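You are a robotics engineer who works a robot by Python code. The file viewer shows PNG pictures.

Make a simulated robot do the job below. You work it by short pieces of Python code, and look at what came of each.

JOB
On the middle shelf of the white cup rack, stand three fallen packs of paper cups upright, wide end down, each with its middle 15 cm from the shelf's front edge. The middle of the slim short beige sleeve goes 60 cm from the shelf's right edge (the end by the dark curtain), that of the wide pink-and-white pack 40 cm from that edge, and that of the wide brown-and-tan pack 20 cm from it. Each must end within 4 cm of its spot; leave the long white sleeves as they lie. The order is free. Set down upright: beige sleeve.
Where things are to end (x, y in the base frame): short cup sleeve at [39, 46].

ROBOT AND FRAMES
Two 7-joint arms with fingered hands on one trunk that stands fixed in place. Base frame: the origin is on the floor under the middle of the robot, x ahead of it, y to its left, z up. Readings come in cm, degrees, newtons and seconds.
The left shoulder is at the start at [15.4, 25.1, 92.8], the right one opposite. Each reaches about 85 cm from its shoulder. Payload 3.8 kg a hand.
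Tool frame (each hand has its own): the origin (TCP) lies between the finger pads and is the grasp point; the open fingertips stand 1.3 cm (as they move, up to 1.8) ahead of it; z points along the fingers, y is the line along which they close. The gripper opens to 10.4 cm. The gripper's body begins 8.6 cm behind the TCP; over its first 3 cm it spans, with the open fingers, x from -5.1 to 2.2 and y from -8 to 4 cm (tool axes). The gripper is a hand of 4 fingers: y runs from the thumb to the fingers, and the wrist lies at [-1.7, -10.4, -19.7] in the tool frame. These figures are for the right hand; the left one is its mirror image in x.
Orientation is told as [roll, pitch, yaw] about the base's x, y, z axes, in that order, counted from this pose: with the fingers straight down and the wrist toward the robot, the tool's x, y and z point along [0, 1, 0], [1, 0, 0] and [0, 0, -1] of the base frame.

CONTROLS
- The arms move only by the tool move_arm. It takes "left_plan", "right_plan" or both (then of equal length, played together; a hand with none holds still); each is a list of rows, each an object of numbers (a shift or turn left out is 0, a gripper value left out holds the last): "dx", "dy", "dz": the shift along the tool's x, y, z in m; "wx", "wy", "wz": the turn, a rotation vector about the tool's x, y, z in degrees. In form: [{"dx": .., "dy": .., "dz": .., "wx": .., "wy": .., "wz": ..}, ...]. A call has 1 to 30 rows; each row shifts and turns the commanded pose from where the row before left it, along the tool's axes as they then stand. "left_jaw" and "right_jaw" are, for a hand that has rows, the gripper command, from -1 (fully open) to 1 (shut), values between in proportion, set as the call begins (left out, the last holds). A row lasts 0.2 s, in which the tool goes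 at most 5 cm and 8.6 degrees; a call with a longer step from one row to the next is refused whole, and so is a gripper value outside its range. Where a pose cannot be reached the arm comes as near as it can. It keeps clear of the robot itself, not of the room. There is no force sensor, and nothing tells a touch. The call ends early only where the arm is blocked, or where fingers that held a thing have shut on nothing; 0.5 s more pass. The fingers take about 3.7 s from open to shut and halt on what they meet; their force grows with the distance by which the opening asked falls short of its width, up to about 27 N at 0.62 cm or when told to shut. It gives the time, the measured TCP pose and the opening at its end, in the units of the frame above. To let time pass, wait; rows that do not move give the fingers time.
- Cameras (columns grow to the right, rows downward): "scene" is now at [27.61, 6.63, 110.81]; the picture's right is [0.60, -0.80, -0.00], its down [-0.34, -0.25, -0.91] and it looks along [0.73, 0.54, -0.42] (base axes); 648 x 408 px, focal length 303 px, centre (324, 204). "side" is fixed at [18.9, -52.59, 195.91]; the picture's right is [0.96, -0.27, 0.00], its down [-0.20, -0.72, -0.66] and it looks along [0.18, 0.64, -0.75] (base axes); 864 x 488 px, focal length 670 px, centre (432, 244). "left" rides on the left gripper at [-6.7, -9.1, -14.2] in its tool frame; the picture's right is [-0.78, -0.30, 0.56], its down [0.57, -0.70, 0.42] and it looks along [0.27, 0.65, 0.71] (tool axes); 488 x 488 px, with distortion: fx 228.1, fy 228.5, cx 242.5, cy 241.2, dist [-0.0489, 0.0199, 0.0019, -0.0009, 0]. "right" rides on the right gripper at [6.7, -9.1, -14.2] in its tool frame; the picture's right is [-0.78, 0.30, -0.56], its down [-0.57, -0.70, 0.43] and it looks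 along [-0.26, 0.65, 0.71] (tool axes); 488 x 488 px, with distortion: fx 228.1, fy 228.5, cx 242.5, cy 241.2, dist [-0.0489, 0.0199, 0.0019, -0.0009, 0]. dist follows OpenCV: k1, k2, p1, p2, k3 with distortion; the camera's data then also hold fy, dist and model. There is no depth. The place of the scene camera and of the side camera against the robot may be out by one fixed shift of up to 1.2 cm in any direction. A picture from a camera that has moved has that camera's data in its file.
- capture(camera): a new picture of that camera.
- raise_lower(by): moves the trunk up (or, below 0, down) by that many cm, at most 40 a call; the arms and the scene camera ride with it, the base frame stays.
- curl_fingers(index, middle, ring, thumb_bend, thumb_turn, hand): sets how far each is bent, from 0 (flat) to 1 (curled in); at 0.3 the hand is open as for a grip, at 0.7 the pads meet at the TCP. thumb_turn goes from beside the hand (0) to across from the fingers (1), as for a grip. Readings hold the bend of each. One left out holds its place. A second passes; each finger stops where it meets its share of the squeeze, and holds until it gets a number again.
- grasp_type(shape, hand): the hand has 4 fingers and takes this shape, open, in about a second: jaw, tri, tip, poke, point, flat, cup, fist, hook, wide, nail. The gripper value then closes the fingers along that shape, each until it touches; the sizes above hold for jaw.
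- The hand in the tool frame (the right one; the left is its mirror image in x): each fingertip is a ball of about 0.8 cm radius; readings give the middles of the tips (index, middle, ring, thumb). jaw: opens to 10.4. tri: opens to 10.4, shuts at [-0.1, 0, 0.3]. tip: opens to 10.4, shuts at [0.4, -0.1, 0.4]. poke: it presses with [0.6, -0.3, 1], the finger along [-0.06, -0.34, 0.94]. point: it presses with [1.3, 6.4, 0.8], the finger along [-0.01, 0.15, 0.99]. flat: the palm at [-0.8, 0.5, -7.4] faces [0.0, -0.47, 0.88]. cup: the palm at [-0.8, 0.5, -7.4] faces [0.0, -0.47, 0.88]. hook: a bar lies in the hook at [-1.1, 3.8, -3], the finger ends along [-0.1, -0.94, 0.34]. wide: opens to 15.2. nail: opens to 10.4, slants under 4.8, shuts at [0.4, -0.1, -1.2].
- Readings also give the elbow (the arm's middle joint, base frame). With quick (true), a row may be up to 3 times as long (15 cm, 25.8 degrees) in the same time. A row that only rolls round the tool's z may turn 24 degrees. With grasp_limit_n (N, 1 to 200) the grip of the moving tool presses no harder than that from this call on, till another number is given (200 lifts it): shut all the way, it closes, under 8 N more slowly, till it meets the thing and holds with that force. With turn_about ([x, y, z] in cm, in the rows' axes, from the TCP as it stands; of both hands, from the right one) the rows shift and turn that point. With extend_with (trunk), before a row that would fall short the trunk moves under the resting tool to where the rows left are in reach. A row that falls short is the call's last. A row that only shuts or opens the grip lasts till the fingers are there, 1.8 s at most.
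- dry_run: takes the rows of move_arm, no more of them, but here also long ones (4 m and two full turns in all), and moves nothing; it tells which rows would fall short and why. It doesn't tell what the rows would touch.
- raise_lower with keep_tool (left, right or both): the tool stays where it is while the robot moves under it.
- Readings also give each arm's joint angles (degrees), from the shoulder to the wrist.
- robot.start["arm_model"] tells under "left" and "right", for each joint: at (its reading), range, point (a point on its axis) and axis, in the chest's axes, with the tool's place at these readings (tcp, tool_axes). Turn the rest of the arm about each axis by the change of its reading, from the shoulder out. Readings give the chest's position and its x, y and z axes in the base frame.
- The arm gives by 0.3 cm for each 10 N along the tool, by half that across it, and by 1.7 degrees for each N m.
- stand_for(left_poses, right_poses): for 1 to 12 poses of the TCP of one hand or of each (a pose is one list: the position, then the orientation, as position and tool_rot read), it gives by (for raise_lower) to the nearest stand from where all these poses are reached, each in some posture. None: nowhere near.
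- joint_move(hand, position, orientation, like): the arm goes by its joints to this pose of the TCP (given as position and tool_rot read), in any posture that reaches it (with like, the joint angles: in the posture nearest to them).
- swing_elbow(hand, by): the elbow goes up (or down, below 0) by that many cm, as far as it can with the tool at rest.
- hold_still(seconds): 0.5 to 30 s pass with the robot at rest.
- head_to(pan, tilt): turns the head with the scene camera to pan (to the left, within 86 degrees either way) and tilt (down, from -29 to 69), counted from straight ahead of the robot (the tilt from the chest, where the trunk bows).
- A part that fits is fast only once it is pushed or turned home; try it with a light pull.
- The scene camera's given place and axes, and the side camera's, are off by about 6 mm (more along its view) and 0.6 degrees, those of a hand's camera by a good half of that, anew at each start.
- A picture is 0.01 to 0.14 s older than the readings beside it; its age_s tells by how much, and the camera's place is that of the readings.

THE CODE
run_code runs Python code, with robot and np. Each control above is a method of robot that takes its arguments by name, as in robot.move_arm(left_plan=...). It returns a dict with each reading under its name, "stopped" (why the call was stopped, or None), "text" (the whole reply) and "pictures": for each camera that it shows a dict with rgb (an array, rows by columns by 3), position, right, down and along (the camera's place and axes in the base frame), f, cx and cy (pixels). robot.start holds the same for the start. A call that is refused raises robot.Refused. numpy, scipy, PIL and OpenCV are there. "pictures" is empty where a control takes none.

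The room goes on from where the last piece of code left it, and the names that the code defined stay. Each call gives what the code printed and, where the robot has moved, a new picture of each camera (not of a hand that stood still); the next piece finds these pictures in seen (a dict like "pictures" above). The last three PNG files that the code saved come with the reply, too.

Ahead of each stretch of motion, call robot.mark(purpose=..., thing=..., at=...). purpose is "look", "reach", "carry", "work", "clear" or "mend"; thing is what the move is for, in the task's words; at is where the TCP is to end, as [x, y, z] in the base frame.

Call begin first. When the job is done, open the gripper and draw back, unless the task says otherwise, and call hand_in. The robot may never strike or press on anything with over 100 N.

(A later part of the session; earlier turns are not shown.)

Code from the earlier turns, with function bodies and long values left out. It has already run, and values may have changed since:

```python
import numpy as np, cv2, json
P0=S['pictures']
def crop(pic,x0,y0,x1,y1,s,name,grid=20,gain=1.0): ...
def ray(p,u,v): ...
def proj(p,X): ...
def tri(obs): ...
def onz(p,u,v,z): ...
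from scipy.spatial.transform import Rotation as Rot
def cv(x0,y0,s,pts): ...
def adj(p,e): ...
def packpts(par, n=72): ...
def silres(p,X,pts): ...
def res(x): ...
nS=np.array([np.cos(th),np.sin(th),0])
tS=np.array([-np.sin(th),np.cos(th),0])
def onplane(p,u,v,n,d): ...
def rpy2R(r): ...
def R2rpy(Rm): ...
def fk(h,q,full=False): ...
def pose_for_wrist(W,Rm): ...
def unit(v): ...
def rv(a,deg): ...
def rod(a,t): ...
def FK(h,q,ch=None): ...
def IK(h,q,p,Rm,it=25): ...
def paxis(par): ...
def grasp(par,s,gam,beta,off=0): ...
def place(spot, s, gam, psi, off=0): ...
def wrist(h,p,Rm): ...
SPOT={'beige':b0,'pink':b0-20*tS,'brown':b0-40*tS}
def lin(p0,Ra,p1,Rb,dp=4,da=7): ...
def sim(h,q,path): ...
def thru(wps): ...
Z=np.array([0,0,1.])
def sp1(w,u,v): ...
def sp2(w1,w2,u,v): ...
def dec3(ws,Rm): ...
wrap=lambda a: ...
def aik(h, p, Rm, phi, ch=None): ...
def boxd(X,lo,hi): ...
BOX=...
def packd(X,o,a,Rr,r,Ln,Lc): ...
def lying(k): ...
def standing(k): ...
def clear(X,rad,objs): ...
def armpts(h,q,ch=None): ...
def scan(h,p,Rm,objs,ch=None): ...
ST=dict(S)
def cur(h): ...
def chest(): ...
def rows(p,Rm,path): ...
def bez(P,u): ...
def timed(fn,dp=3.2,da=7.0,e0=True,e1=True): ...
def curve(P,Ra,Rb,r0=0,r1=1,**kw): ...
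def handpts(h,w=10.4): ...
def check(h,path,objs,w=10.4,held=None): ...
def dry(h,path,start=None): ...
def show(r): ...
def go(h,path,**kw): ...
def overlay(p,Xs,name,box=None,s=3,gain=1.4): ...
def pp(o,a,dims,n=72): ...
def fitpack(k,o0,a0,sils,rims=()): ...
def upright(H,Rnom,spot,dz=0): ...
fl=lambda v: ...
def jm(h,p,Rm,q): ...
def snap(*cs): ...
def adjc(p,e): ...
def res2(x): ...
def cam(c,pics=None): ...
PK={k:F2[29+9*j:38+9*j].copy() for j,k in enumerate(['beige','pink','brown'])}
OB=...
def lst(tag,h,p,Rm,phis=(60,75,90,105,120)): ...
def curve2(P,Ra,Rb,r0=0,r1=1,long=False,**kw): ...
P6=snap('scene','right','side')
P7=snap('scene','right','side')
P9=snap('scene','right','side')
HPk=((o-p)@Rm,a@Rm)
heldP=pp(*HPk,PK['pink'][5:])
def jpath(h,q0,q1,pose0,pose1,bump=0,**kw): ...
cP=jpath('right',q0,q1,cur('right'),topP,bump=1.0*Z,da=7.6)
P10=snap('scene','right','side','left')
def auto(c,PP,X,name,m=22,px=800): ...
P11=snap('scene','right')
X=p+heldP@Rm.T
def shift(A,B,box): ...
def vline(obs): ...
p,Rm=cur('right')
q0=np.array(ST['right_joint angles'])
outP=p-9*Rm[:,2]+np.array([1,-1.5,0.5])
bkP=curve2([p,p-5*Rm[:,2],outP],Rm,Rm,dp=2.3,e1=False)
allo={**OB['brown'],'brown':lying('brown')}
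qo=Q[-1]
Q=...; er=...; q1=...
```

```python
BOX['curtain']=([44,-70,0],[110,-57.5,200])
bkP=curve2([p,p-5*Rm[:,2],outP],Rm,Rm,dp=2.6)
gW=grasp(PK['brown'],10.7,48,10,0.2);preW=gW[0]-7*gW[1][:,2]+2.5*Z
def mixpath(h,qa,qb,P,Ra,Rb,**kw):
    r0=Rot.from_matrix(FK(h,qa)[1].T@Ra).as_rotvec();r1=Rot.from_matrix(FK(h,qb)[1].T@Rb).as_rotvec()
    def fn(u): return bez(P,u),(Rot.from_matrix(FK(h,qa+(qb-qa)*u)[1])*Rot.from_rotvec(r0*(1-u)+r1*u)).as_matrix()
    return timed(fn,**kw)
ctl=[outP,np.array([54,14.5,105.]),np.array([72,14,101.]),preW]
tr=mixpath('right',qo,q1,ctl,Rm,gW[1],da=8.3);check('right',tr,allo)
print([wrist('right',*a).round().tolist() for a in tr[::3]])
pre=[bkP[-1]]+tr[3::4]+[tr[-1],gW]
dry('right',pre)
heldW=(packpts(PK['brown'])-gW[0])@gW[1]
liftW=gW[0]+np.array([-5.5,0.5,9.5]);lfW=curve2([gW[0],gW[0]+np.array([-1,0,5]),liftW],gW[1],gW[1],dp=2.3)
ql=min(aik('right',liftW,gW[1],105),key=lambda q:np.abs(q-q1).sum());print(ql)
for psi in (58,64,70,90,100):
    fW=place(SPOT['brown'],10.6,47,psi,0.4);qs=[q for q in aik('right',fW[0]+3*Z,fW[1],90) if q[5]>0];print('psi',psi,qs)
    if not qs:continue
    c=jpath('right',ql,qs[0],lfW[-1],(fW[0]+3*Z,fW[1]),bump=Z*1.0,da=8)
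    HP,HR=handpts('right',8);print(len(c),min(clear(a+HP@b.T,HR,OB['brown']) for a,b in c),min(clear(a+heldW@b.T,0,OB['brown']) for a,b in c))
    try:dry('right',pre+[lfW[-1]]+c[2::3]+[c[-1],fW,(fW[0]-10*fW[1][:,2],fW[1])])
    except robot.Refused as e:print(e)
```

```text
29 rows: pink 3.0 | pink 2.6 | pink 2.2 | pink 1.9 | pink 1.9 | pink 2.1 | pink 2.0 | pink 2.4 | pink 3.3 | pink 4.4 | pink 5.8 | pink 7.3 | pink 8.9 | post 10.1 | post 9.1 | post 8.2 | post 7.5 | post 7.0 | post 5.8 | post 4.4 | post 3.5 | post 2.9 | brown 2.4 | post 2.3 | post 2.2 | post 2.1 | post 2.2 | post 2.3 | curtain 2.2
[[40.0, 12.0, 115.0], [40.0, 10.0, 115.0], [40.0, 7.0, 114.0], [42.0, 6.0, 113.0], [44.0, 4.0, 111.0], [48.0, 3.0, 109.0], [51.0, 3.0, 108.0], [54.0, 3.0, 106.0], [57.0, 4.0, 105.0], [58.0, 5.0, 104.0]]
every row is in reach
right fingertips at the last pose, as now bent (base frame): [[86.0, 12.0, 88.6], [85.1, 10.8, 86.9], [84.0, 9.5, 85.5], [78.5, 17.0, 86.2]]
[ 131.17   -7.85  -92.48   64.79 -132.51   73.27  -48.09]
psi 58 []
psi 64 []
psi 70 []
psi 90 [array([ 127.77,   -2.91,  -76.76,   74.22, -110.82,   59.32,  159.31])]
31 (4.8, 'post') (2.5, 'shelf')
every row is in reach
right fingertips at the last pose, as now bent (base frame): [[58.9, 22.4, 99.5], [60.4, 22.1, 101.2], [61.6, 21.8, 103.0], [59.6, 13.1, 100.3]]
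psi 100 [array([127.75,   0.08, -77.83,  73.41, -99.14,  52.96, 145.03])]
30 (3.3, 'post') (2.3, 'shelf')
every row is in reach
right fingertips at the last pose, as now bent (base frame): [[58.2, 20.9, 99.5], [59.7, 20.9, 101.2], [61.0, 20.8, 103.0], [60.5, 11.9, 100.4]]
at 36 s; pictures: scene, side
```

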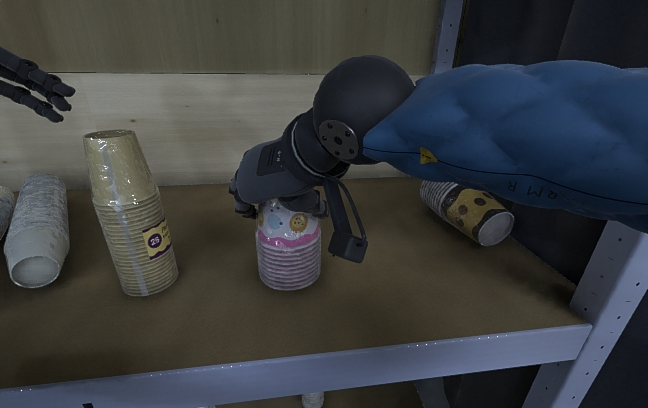

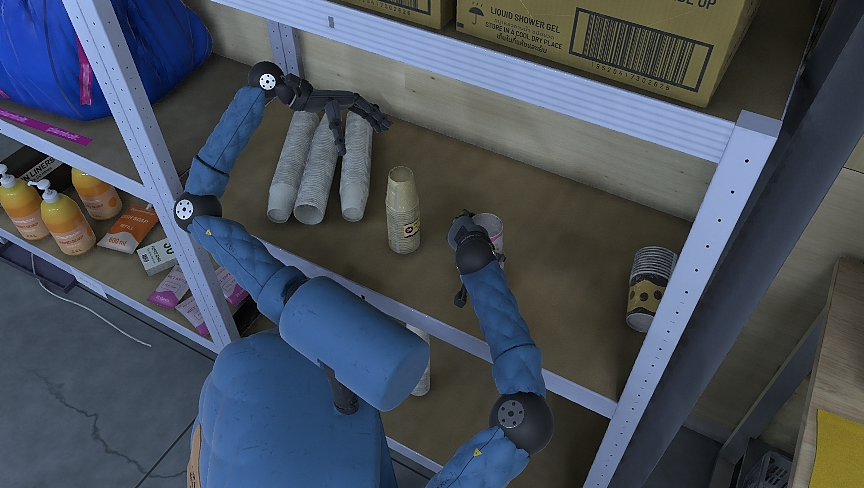

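```python
def allclear(h,path,objs,w=10.4,held=None):
    HP,HR=handpts(h,w);X=np.vstack([a+HP@b.T for a,b in path]);Rr=np.tile(HR,len(path))
    def f(X,Rr):
        d={k:(boxd(X,*b)-Rr).min() for k,b in BOX.items()};d.update({k:(packd(X,*ob)-Rr).min() for k,ob in objs.items()})
        return {k:round(float(v),1) for k,v in d.items() if v<12}
    print(len(path),'hand',f(X,Rr),'' if held is None else f(np.vstack([a+held@b.T for a,b in path]),0))
outP=p-11*Rm[:,2]+np.array([1.6,-2,0.5]);bkP=curve2([p,p-7*Rm[:,2],outP],Rm,Rm,dp=2.6);allclear('right',bkP,allo);check('right',bkP,allo)
qo=sim('right',q0,bkP)[0][-1];print(wrist('right',outP,Rm))
gW=grasp(PK['brown'],10.7,47,12,0.2);preW=gW[0]-3.5*gW[1][:,2]+5.5*Z+1.2*tS
q1=min(aik('right',preW,gW[1],95),key=lambda q:np.abs(q-qo)[:6].sum());print(preW,q1)
ctl=[outP,np.array([56,16,106.]),np.array([72,19,102.]),preW]
tr=mixpath('right',qo,q1,ctl,Rm,gW[1],da=8.3);allclear('right',tr,allo)
dn=curve2([preW,gW[0]-2.5*gW[1][:,2],gW[0]],gW[1],gW[1],dp=2);allclear('right',dn,allo)
Q,E,er=sim('right',qo,tr+dn);print(er,Q[-1],min(clear(*armpts('right',q),allo) for q in Q))
pre=[bkP[-1]]+tr[3::4]+[tr[-1],gW];dry('right',pre)
liftW=gW[0]+np.array([-5.5,0.5,9.5]);lfW=curve2([gW[0],gW[0]+np.array([-1,0,5]),liftW],gW[1],gW[1],dp=2.3);heldW=(packpts(PK['brown'])-gW[0])@gW[1];allclear('right',lfW,OB['brown'],8,heldW)
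for psi in (52,58,64):
    fW=place(SPOT['brown'],10.6,46,psi,0.4)
    c=curve2([liftW,(liftW+fW[0])/2+3*Z,fW[0]+2.5*Z],gW[1],fW[1],da=7.5);allclear('right',c,OB['brown'],8,heldW)
    try:dry('right',pre+[lfW[-1]]+c[2::3]+[c[-1],fW,(fW[0]-10*fW[1][:,2],fW[1])])
    except robot.Refused as e:print(e)
```

```text
7 hand {'shelf': 8.9, 'beige': 8.5, 'pink': 0.7} 
7 rows: pink 0.7 | pink 1.3 | pink 1.6 | pink 2.0 | pink 3.2 | pink 3.9 | pink 4.3
[ 39.58  11.6  116.27]
[78.97 13.17 94.89] [ 123.6    -6.46  -86.93   63.47 -143.21   72.67  -51.81]
29 hand {'shelf': 9.0, 'post': 5.2, 'curtain': 3.5, 'pink': 2.1, 'brown': 2.1} 
7 hand {'shelf': 1.6, 'post': 5.2, 'curtain': 2.1, 'brown': 0.6} 
0.000647785623367863 [ 139.7   -20.69 -137.81   55.33 -109.72   43.96  -27.6 ] (8.5, 'post')
every row is in reach
right fingertips at the last pose, as now bent (base frame): [[86.0, 12.0, 88.8], [85.1, 10.9, 87.1], [84.0, 9.5, 85.6], [78.5, 17.0, 86.0]]
7 hand {'shelf': 2.0, 'post': 5.9, 'curtain': 2.8} {'shelf': 0.4, 'post': 10.5, 'curtain': 5.8}
18 hand {'shelf': 11.0, 'post': 6.0, 'curtain': 7.2, 'pink': 6.8} {'shelf': 2.1, 'post': 10.3, 'curtain': 10.1, 'pink': 10.5}
right hand would fall short: row 20 (row 20: joint 2 at its end (1 is at the shoulder); short by 7.5 cm and 0.0 degrees; no clear posture reaches the last pose from here; it does with the tool turned by [12.0, 4.0, 8.0] degrees about the base axes; with extend_with the robot looks for a place from which the rows are in reach)
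right fingertips at the last pose, as now bent (base frame): [[63.5, 26.4, 99.7], [64.6, 25.3, 101.3], [65.3, 24.3, 103.1], [58.4, 18.7, 100.5]]
19 hand {'shelf': 10.8, 'post': 6.0, 'curtain': 7.2, 'pink': 7.8} {'shelf': 2.1, 'post': 10.3, 'curtain': 10.1, 'pink': 10.6}
right hand would fall short: row 20 (row 20: joint 2 at its end (1 is at the shoulder); short by 1.4 cm and 0.0 degrees; no clear posture reaches the last pose from here; it does with the tool turned by [12.0, 5.0, 8.0] degrees about the base axes; with extend_with the robot looks for a place from which the rows are in reach)
right fingertips at the last pose, as now bent (base frame): [[62.7, 26.0, 99.7], [63.8, 25.0, 101.2], [64.7, 24.0, 103.1], [58.4, 17.7, 100.4]]
19 hand {'shelf': 10.7, 'post': 6.0, 'curtain': 7.2, 'pink': 7.9} {'shelf': 2.1, 'post': 10.3, 'curtain': 10.1, 'pink': 10.6}
every row is in reach
right fingertips at the last pose, as now bent (base frame): [[61.8, 25.5, 99.7], [63.1, 24.6, 101.3], [64.1, 23.8, 103.1], [58.4, 16.8, 100.5]]
at 36 s; pictures: scene, side
```

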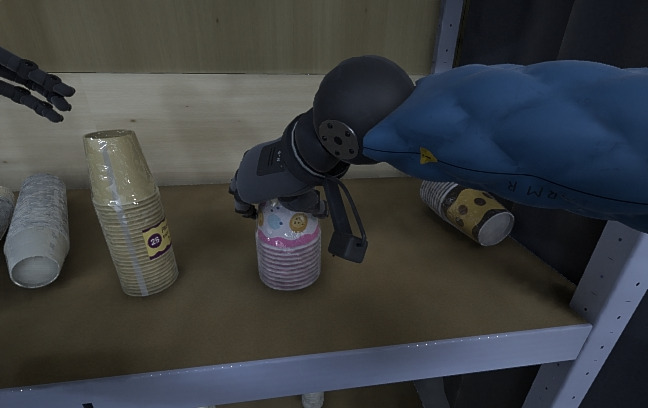

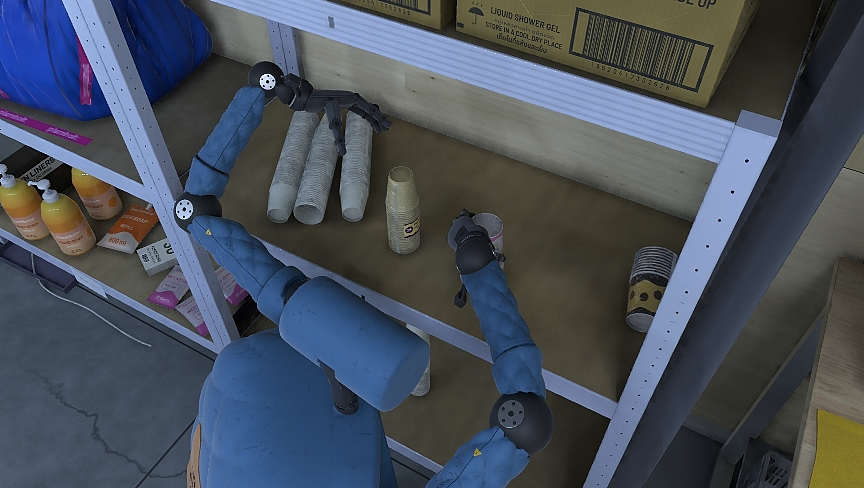

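```python
robot.mark(purpose='clear',thing='wide pink-and-white pack',at=fl(outP.round(1)))
r=robot.move_arm(right_plan=[{}],right_jaw=-1);show(r);print(ST['right_width'],ST['right_position'])
if ST['right_width']>10: r=go('right',bkP)
CH=chest();p,Rm=cur('right');qo=np.array(ST['right_joint angles'])
ctl=[p,np.array([55,12.5,107.]),np.array([72,20,102.]),preW]
tr=mixpath('right',qo,q1,ctl,Rm,gW[1],da=8.3);allclear('right',tr,allo);r=dry('right',tr+[gW])
```

```text
stopped None t 37.6 chest [13.86, 0.14, 93.49]
9.72 [52.43, 32.21, 93.5]
29 hand {'shelf': 8.7, 'post': 5.2, 'curtain': 3.5, 'beige': 9.0, 'pink': -3.1, 'brown': 2.2} 
every row is in reach
right fingertips at the last pose, as now bent (base frame): [[86.9, 11.3, 89.1], [86.4, 9.9, 87.3], [85.6, 8.3, 85.7], [77.4, 17.6, 85.9]]
at 38 s; pictures: scene, right, side
```

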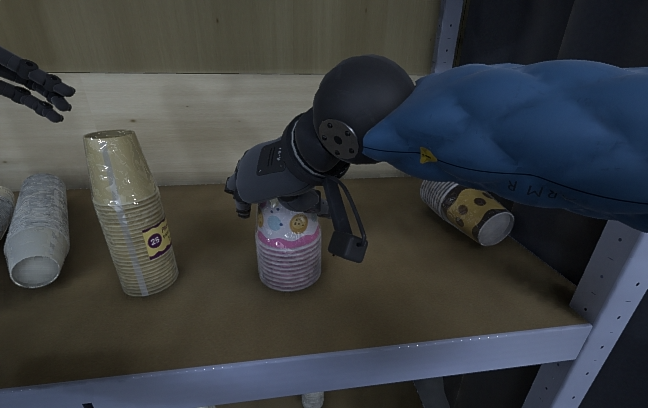

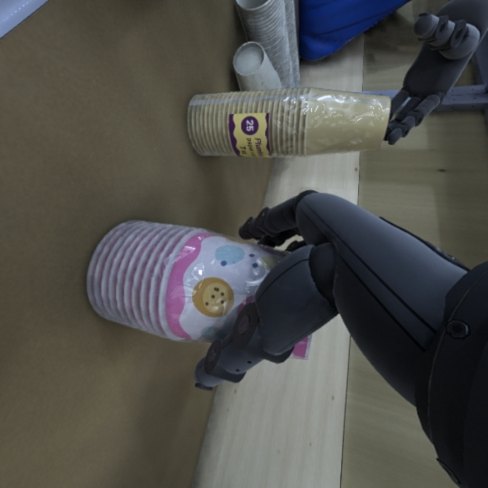

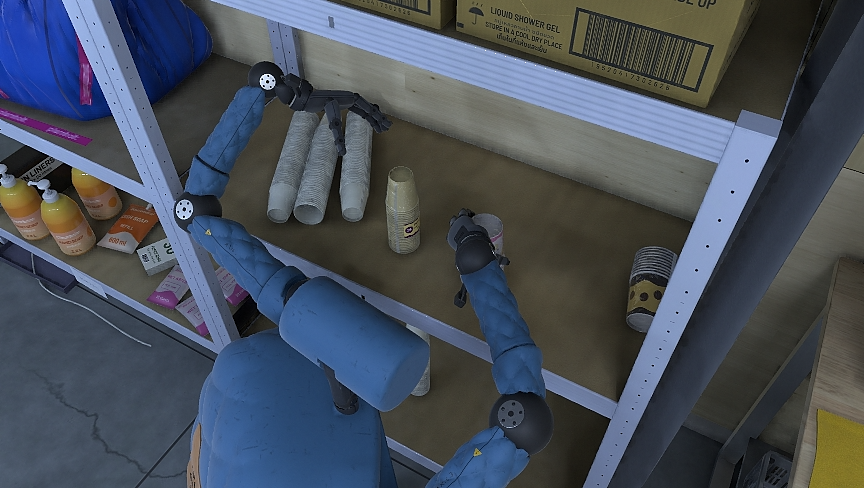

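```python
print(ST['right_fingertips'],ST['right_bend'])
r=robot.capture(camera='right');print(r['text'])
ft=np.array(robot.dry_run(right_plan=[{}])['right fingertips at the last pose, as now bent (base frame)']);print((ft-p)@Rm,packd(ft,*standing('pink'))-0.8)
```

```text
[[1.21, 5.87, 0.23], [-1.1, 5.95, 0.37], [-3.5, 5.99, 0.14], [0.05, -5.87, 0.07]] [0.3, 0.3, 0.3, 0.35, 0.98]
taken
[[ 1.18  5.73  0.33]
 [-1.15  5.78  0.47]
 [-3.55  5.88  0.11]
 [ 0.01 -6.08  0.15]] [0.83 1.05 1.71 1.05]
at 41 s; pictures: scene, side
```

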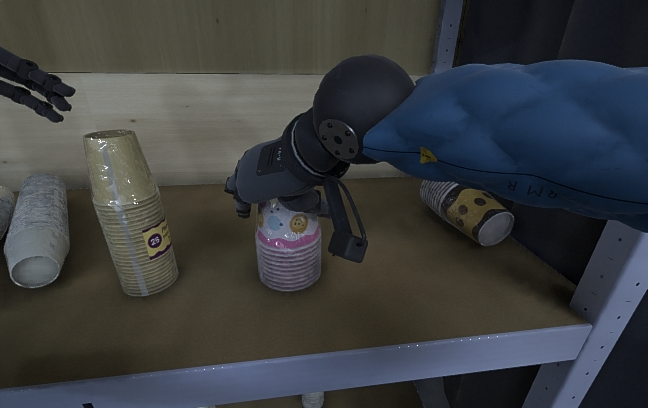

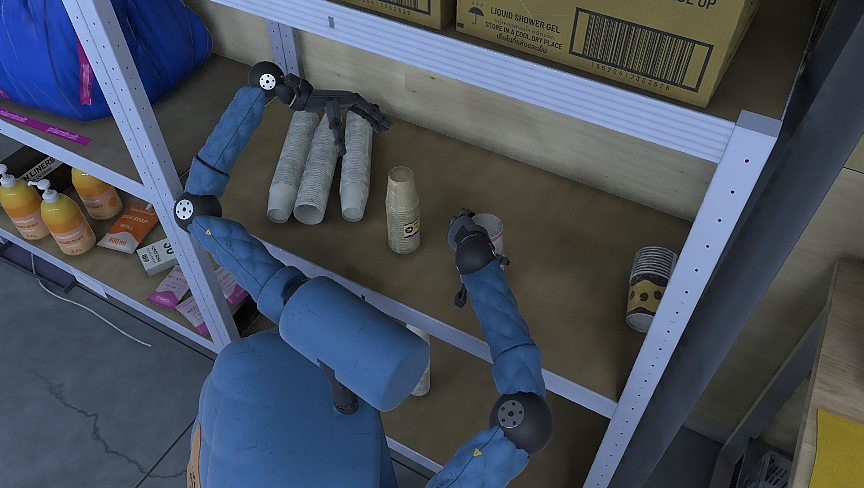

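```python
r=go('right',bkP)
CH=chest();p,Rm=cur('right');qo=np.array(ST['right_joint angles'])
ctl=[p,np.array([55,12.5,107.]),np.array([72,20,102.]),preW]
tr=mixpath('right',qo,q1,ctl,Rm,gW[1],da=8.3);allclear('right',tr,allo);r=dry('right',tr+[gW])
```

```text
stopped None t 45.2 chest [13.89, 0.26, 93.3]
  position [46.89, 26.47, 101.49]  tool_rot [-46.7, 0.1, 116.1]  width 9.72  joint angles [151.2, -6.4, -84.7, 85.8, -79.9, 42.0, 155.3]  elbow [39.79, -18.55, 113.37]
  err [ 0.04 -0.24 -0.01] 0.0
29 hand {'shelf': 9.1, 'post': 5.2, 'curtain': 3.5, 'pink': 3.4, 'brown': 2.1} 
every row is in reach
right fingertips at the last pose, as now bent (base frame): [[86.9, 11.5, 89.1], [86.4, 10.1, 87.4], [85.5, 8.5, 85.8], [77.3, 17.9, 85.9]]
at 46 s; pictures: scene, right, side
```

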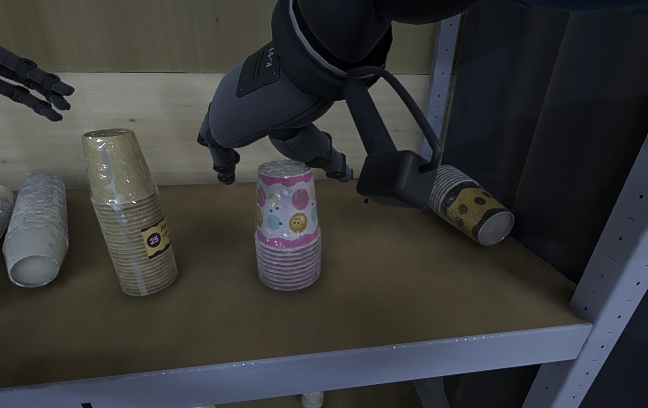

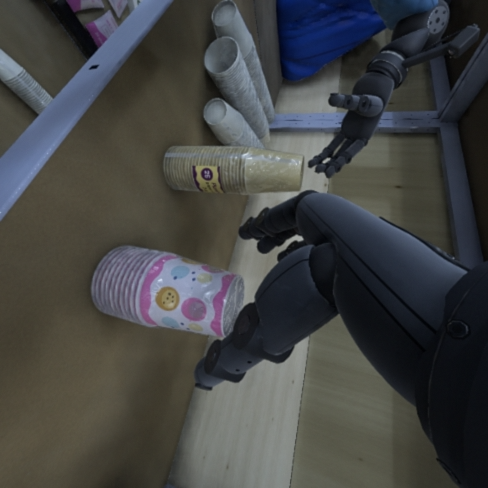

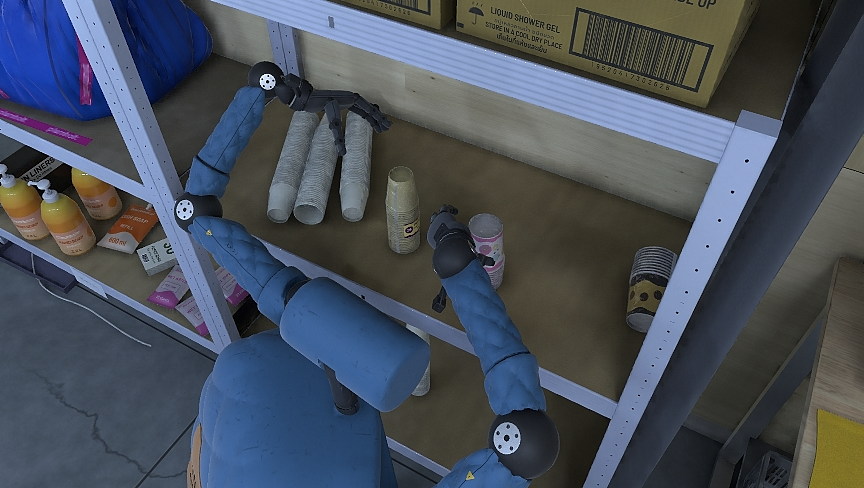

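```python
robot.mark(purpose='reach',thing='wide brown-and-tan pack',at=fl(gW[0].round(1)))
r=go('right',tr,right_jaw=-1);print(ST['right_fingertips'],ST['right_bend'])
P12=snap('scene','right','side')
auto('right',P12,packpts(PK['brown']),'a.png',m=60,px=1000)
```

```text
stopped None t 53.0 chest [13.91, 0.24, 93.34]
  position [78.97, 13.42, 94.95]  tool_rot [49.5, -11.8, -38.2]  width 10.23  joint angles [129.9, -6.5, -95.7, 63.4, -135.3, 68.8, -47.2]  elbow [45.54, -18.48, 102.75]
  err [-0.    0.25  0.06] 0.1
[[1.21, 5.87, 0.23], [-1.1, 5.95, 0.37], [-3.5, 5.99, 0.14], [-0.01, -6.1, 0.12]] [0.3, 0.3, 0.3, 0.31, 0.98]
right 65 207 3
at 53 s; pictures: scene, right, side, a.png
```

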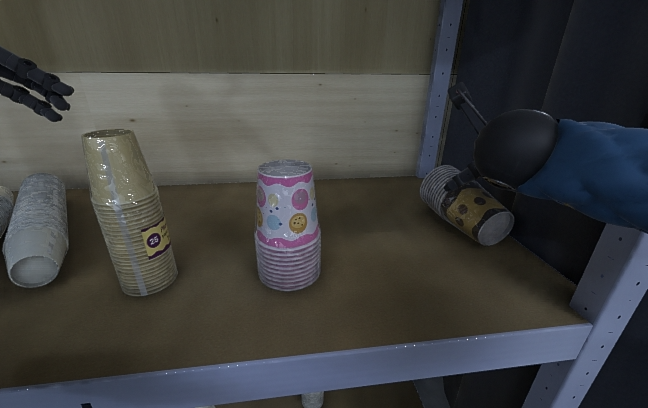

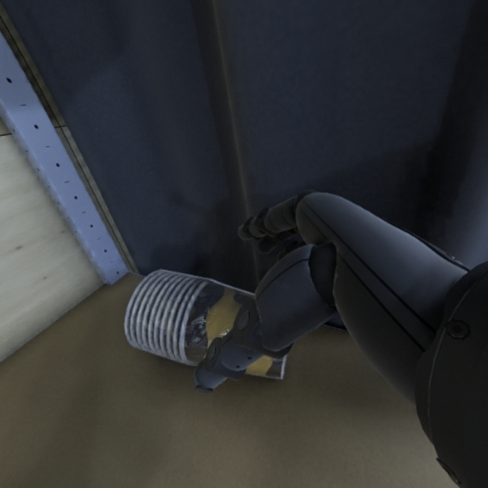

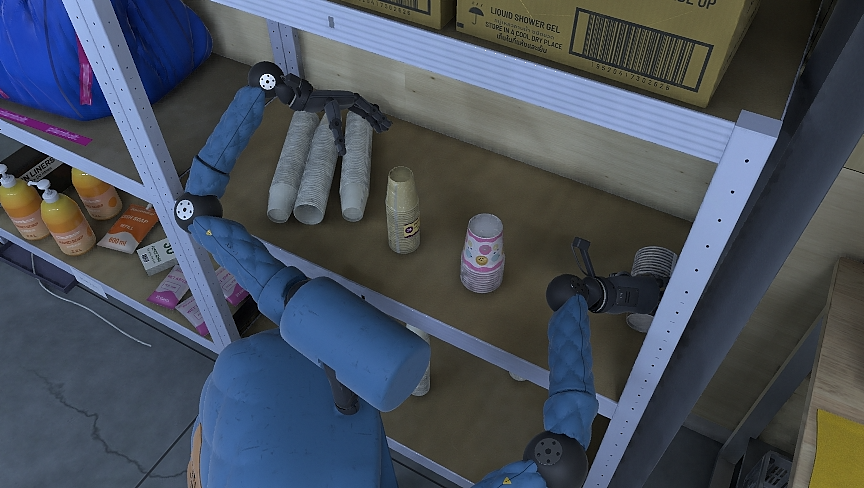

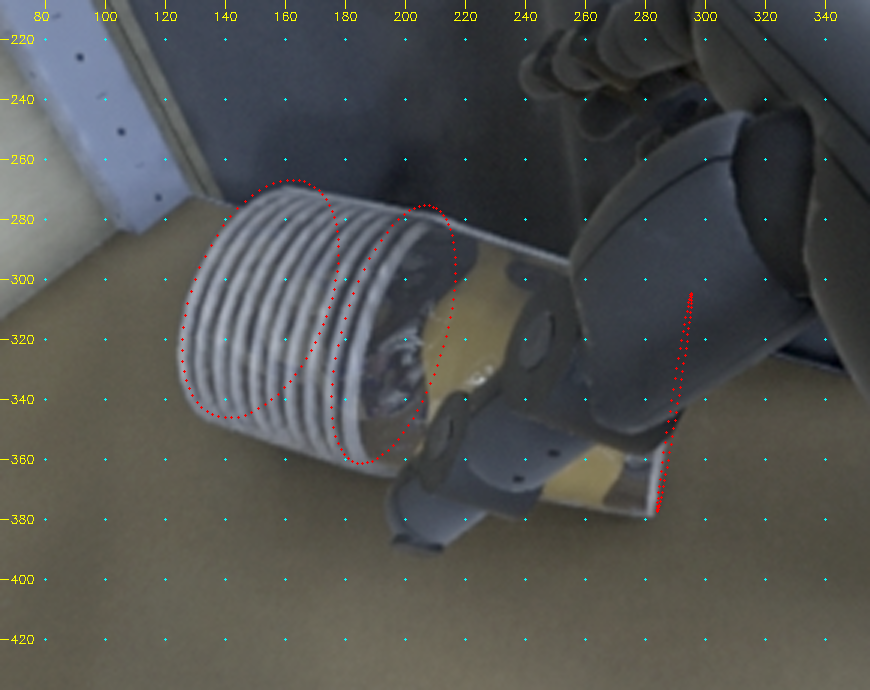

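```python
PK['brown'][5:]=PK['pink'][5:]
p,Rm=cur('right');dn=curve2([p,gW[0]-2.5*gW[1][:,2],gW[0]],Rm,gW[1],dp=2)
r=go('right',dn)
p,Rm=cur('right');HW=((PK['brown'][:3]-p)@Rm,paxis(PK['brown'])@Rm);heldW=pp(*HW,PK['brown'][5:])
P13=snap('right');auto('right',P13,packpts(PK['brown']),'a.png')
if r['stopped'] is None and np.linalg.norm(p-gW[0])<0.6:
    r=robot.move_arm(right_plan=[{}],right_jaw=1,grasp_limit_n=16);show(r)
    for k in('position','tool_rot','width','bend','fingertips'):print(k,ST['right_'+k])
```

```text
stopped None t 54.8 chest [13.94, 0.25, 93.43]
  position [81.74, 14.02, 87.05]  tool_rot [49.3, -12.2, -38.3]  width 10.23  joint angles [119.7, -9.7, -97.2, 56.2, -144.5, 63.5, -45.4]  elbow [46.72, -16.47, 96.98]
  err [-0.09 -0.1  -0.12] 0.4
right 63 192 3
stopped None t 57.1 chest [13.95, 0.24, 93.43]
position [81.74, 14.02, 87.07]
tool_rot [49.3, -12.3, -38.2]
width 8.2
bend [0.4, 0.44, 0.45, 0.37, 0.99]
fingertips [[1.12, 4.48, 0.48], [-1.06, 4.26, 0.36], [-3.25, 4.03, 0.12], [-0.08, -4.67, 0.41]]
at 57 s; pictures: scene, right, side, a.png
```

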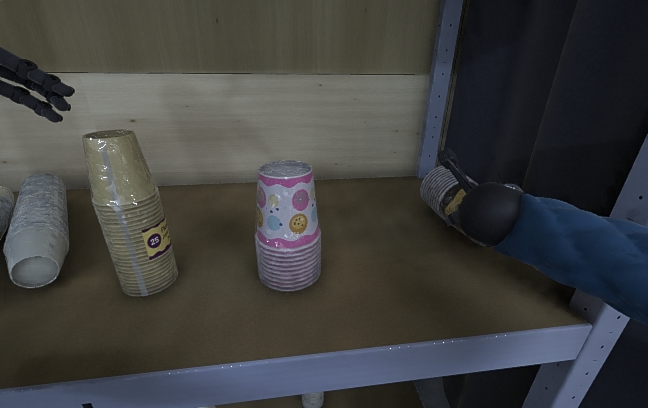

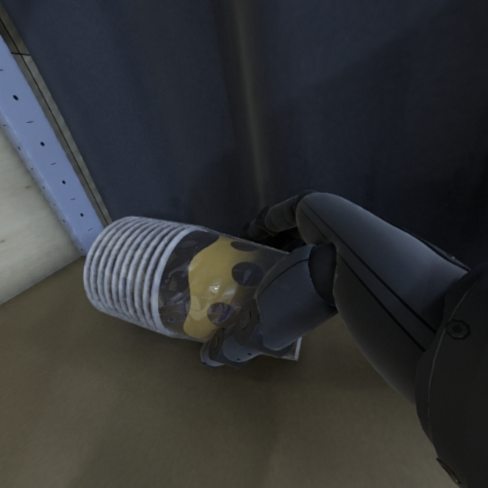

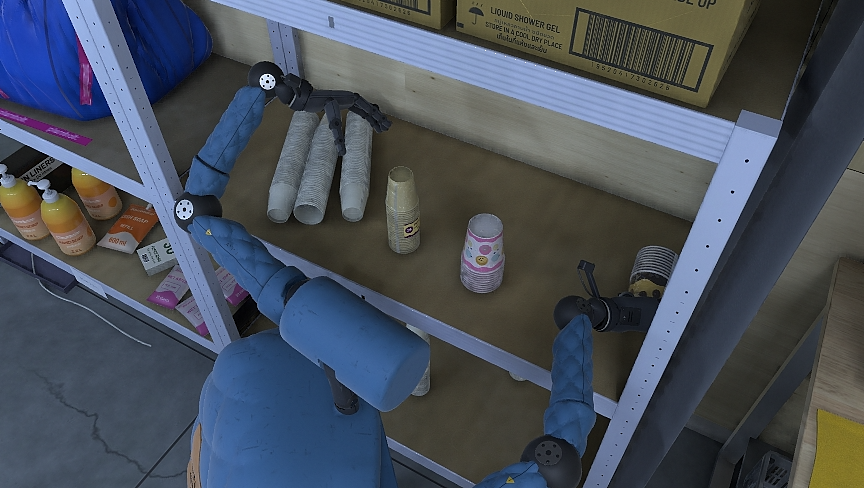

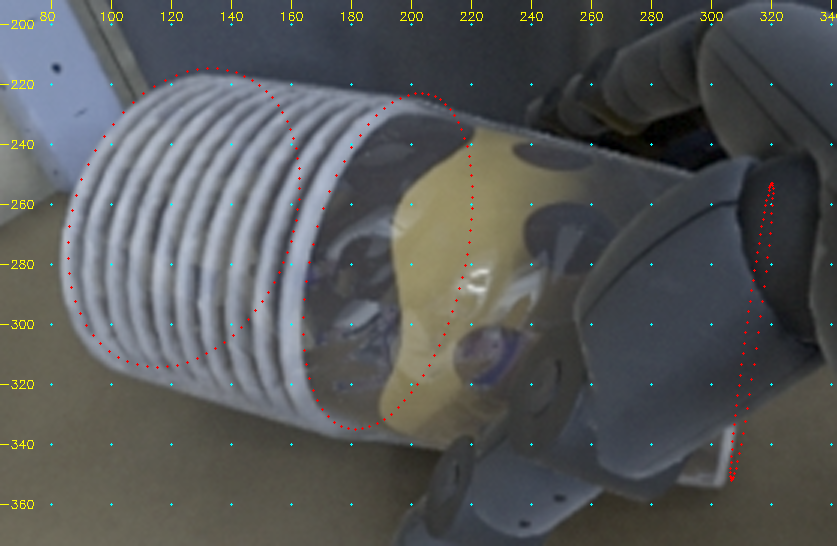

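```python
P14=dict(seen)
fW=place(SPOT['brown'],11,46,62,0.5)
robot.mark(purpose='carry',thing='wide brown-and-tan pack',at=fl(fW[0].round(1)))
p,Rm=cur('right');liftW=p+np.array([-5.5,0.8,9.0])
r=go('right',curve2([p,p+np.array([-1,0,5]),liftW],Rm,Rm,dp=2.2));print(ST['right_fingertips'])
P15=snap('scene','right','side','left');p,Rm=cur('right');X=p+heldW@Rm.T
auto('left',P15,X,'a.png');auto('side',P15,X,'b.png');auto('right',P15,X,'c.png',px=1150)
```

```text
stopped None t 58.9 chest [13.94, 0.25, 93.42]
  position [76.33, 14.81, 96.21]  tool_rot [49.3, -12.3, -38.3]  width 8.14  joint angles [129.6, -7.4, -91.4, 66.7, -137.4, 74.7, -47.3]  elbow [45.38, -17.99, 102.79]
  err [ 0.09 -0.01  0.14] 0.1
[[1.12, 4.48, 0.48], [-1.12, 4.09, 0.31], [-3.25, 4.03, 0.12], [-0.12, -4.79, 0.4]]
left 348 166 6
side 586 194 5
right 62 194 4
at 59 s; pictures: scene, right, side, a.png, b.png, c.png
```

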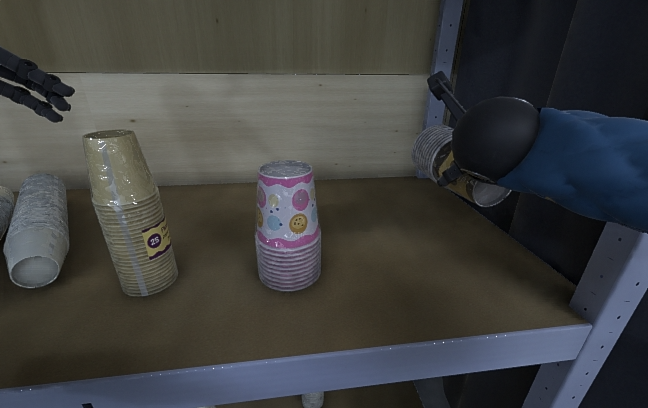

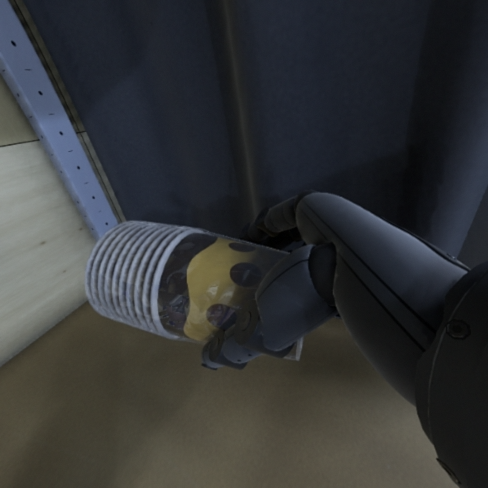

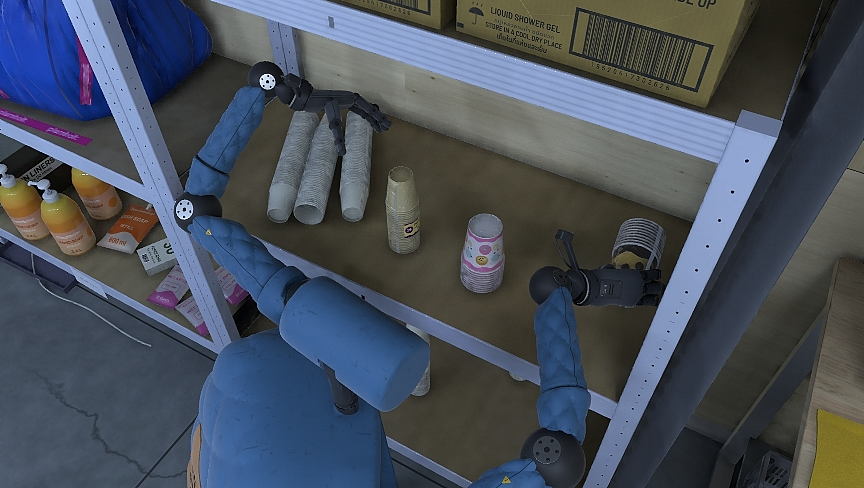

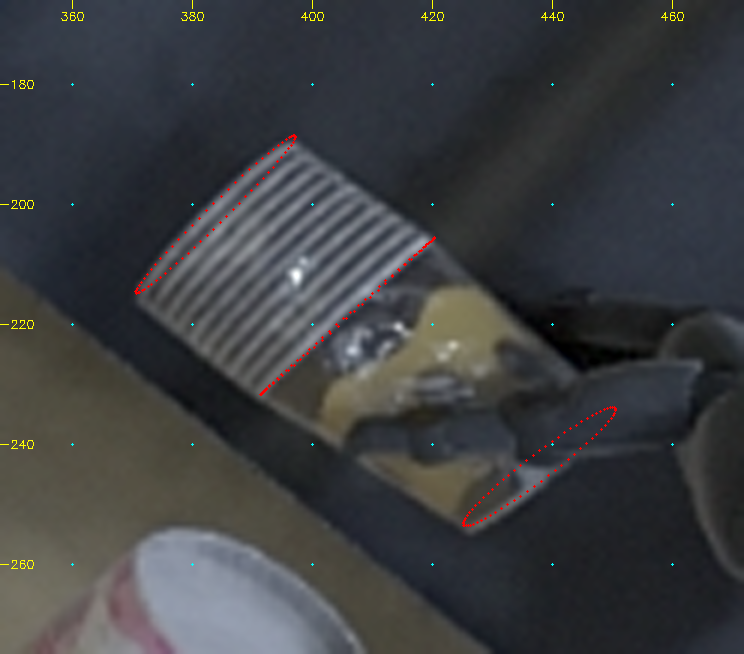

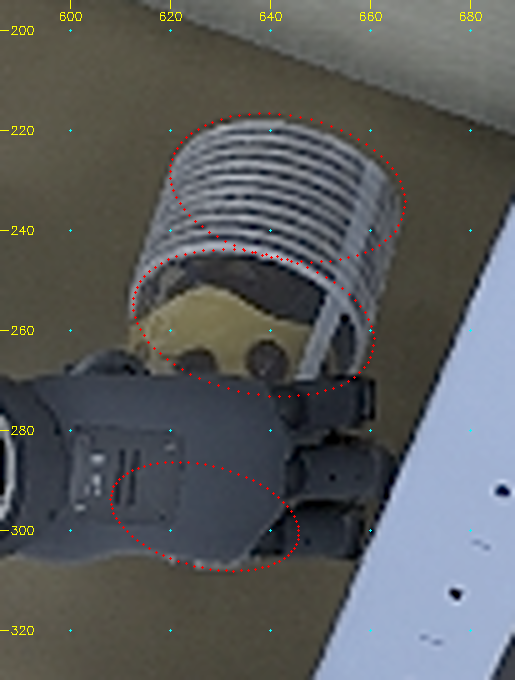

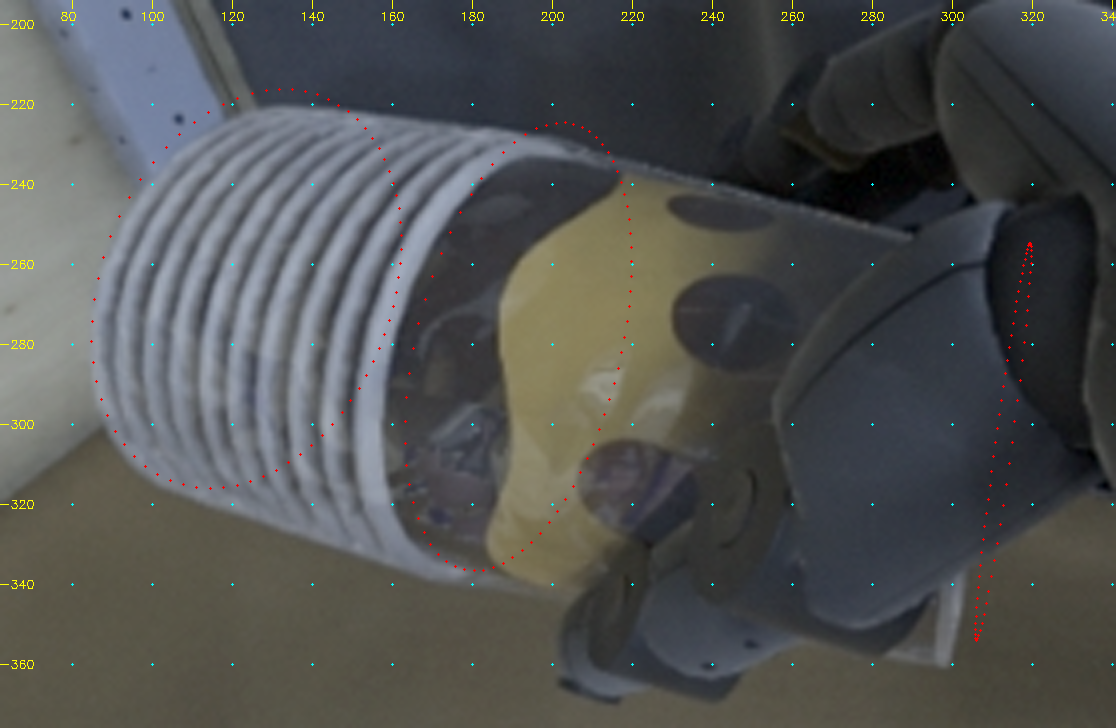

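```python
CH=chest();PK['brown'][7]=15.9
o,a=fitpack('brown',p+Rm@HW[0],Rm@HW[1],[(cam('right',P15),cv(62,194,4,[(90,350),(110,250),(170,160),(270,105),(410,117),(550,135),(720,184),(900,232),(118,455),(170,497),(300,542),(430,582),(550,600),(880,657),(948,667),(963,590)])),
(cam('side',P15),cv(586,194,5,[(130,295),(150,220),(185,145),(270,118),(360,147),(403,210),(385,295),(220,571)])),
(cam('left',P15),cv(348,166,6,[(135,298),(200,213),(292,139),(360,187),(435,240),(550,352),(200,352),(300,430),(420,505),(470,533),(530,497)]))])
HW=((o-p)@Rm,a@Rm);heldW=pp(*HW,PK['brown'][5:]);print(HW)
opts={}
for psi in (56,60,64,68):
    f=upright(HW,place(SPOT['brown'],11,46,psi)[1],SPOT['brown'])
    c=curve2([p,(p+f[0])/2+3.5*Z,f[0]+2.5*Z],Rm,f[1],da=7);allclear('right',c,OB['brown'],8,heldW)
    out=f[0]-9*f[1][:,2]+np.array([0,-1.5,0]);print(psi,f[0]);dry('right',c+[f,(out,f[1])]);opts[psi]=(f,c)
```

```text
rms 0.74 shift [-0.08  0.08 -0.3 ] turn 1.6
(array([ 7.7 , -0.17,  7.64]), array([-0.72, -0.02, -0.69]))
20 hand {'shelf': 10.7, 'post': 6.2, 'curtain': 7.3, 'pink': 7.5} {'shelf': 2.2, 'post': 10.7, 'curtain': 10.8, 'pink': 11.1}
56 [67.06 18.42 93.99]
right hand would fall short: row 22 (row 22: joint 2 at its end (1 is at the shoulder); short by 0.5 cm and 0.0 degrees; the last pose is in reach with the trunk moved by 5.0 cm; with extend_with the robot looks for a place from which the rows are in reach)
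right fingertips at the last pose, as now bent (base frame): [[63.9, 24.4, 99.0], [64.9, 23.3, 100.6], [66.0, 22.5, 102.4], [59.4, 16.3, 100.1]]
20 hand {'shelf': 10.7, 'post': 6.2, 'curtain': 7.3, 'pink': 8.0} {'shelf': 2.2, 'post': 10.7, 'curtain': 10.8, 'pink': 11.0}
60 [67.03 18.42 93.99]
every row is in reach
right fingertips at the last pose, as now bent (base frame): [[63.4, 24.2, 99.0], [64.4, 23.1, 100.6], [65.5, 22.4, 102.4], [59.4, 15.8, 100.0]]
20 hand {'shelf': 10.7, 'post': 6.2, 'curtain': 7.3, 'pink': 7.9} {'shelf': 2.2, 'post': 10.7, 'curtain': 10.8, 'pink': 10.9}
64 [67.   18.42 93.99]
every row is in reach
right fingertips at the last pose, as now bent (base frame): [[62.8, 23.9, 99.0], [64.0, 22.9, 100.6], [65.1, 22.3, 102.4], [59.5, 15.2, 100.1]]
21 hand {'shelf': 10.7, 'post': 6.2, 'curtain': 7.3, 'pink': 7.9} {'shelf': 2.2, 'post': 10.7, 'curtain': 10.7, 'pink': 10.8}
68 [66.97 18.42 93.99]
every row is in reach
right fingertips at the last pose, as now bent (base frame): [[62.3, 23.6, 99.0], [63.5, 22.7, 100.6], [64.7, 22.2, 102.4], [59.5, 14.7, 100.0]]
at 59 s; pictures: scene, side
```

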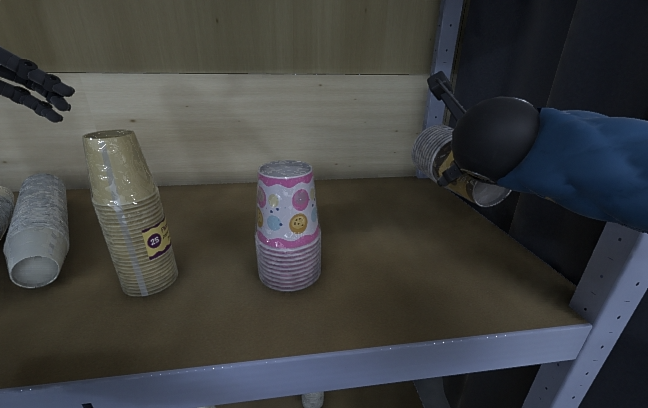

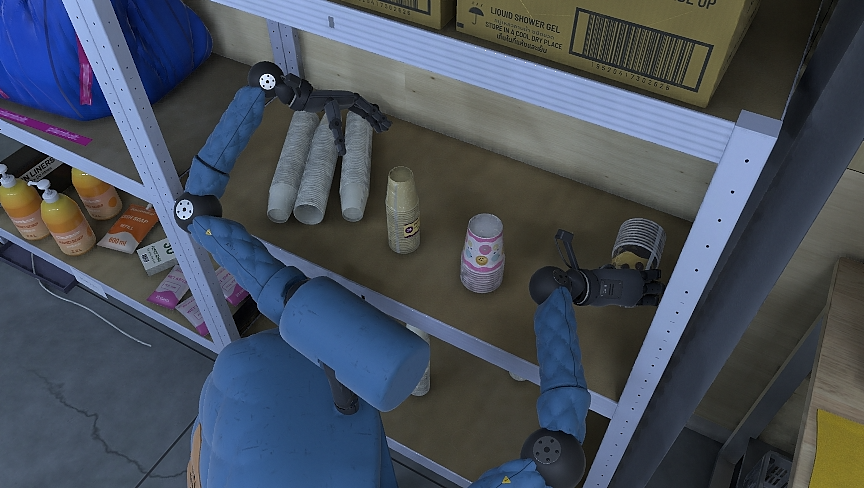

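```python
fW,cW=opts[62] if 62 in opts else opts[64]
r=go('right',cW);print(ST['right_fingertips'])
P16=snap('scene','right','side','left');p,Rm=cur('right');X=p+heldW@Rm.T;print(p+Rm@HW[0],Rm@HW[1])
auto('scene',P16,X,'a.png');auto('side',P16,X,'b.png');auto('right',P16,X,'c.png')
```

```text
stopped None t 63.4 chest [13.88, 0.27, 93.28]
  position [66.87, 18.22, 96.58]  tool_rot [-45.8, 0.8, 64.1]  width 8.0  joint angles [148.6, -15.9, -102.6, 62.1, -97.8, 59.5, -171.9]  elbow [40.04, -13.5, 110.41]
  err [-0.13 -0.2   0.09] 0.5
[[1.1, 4.39, 0.55], [-1.12, 4.09, 0.31], [-3.25, 4.03, 0.12], [-0.12, -4.79, 0.4]]
[66.83 17.88 85.74] [ 0.   -0.01  1.  ]
scene 369 116 4
side 526 219 6
right 57 196 3
at 63 s; pictures: scene, right, side, a.png, b.png, c.png
```

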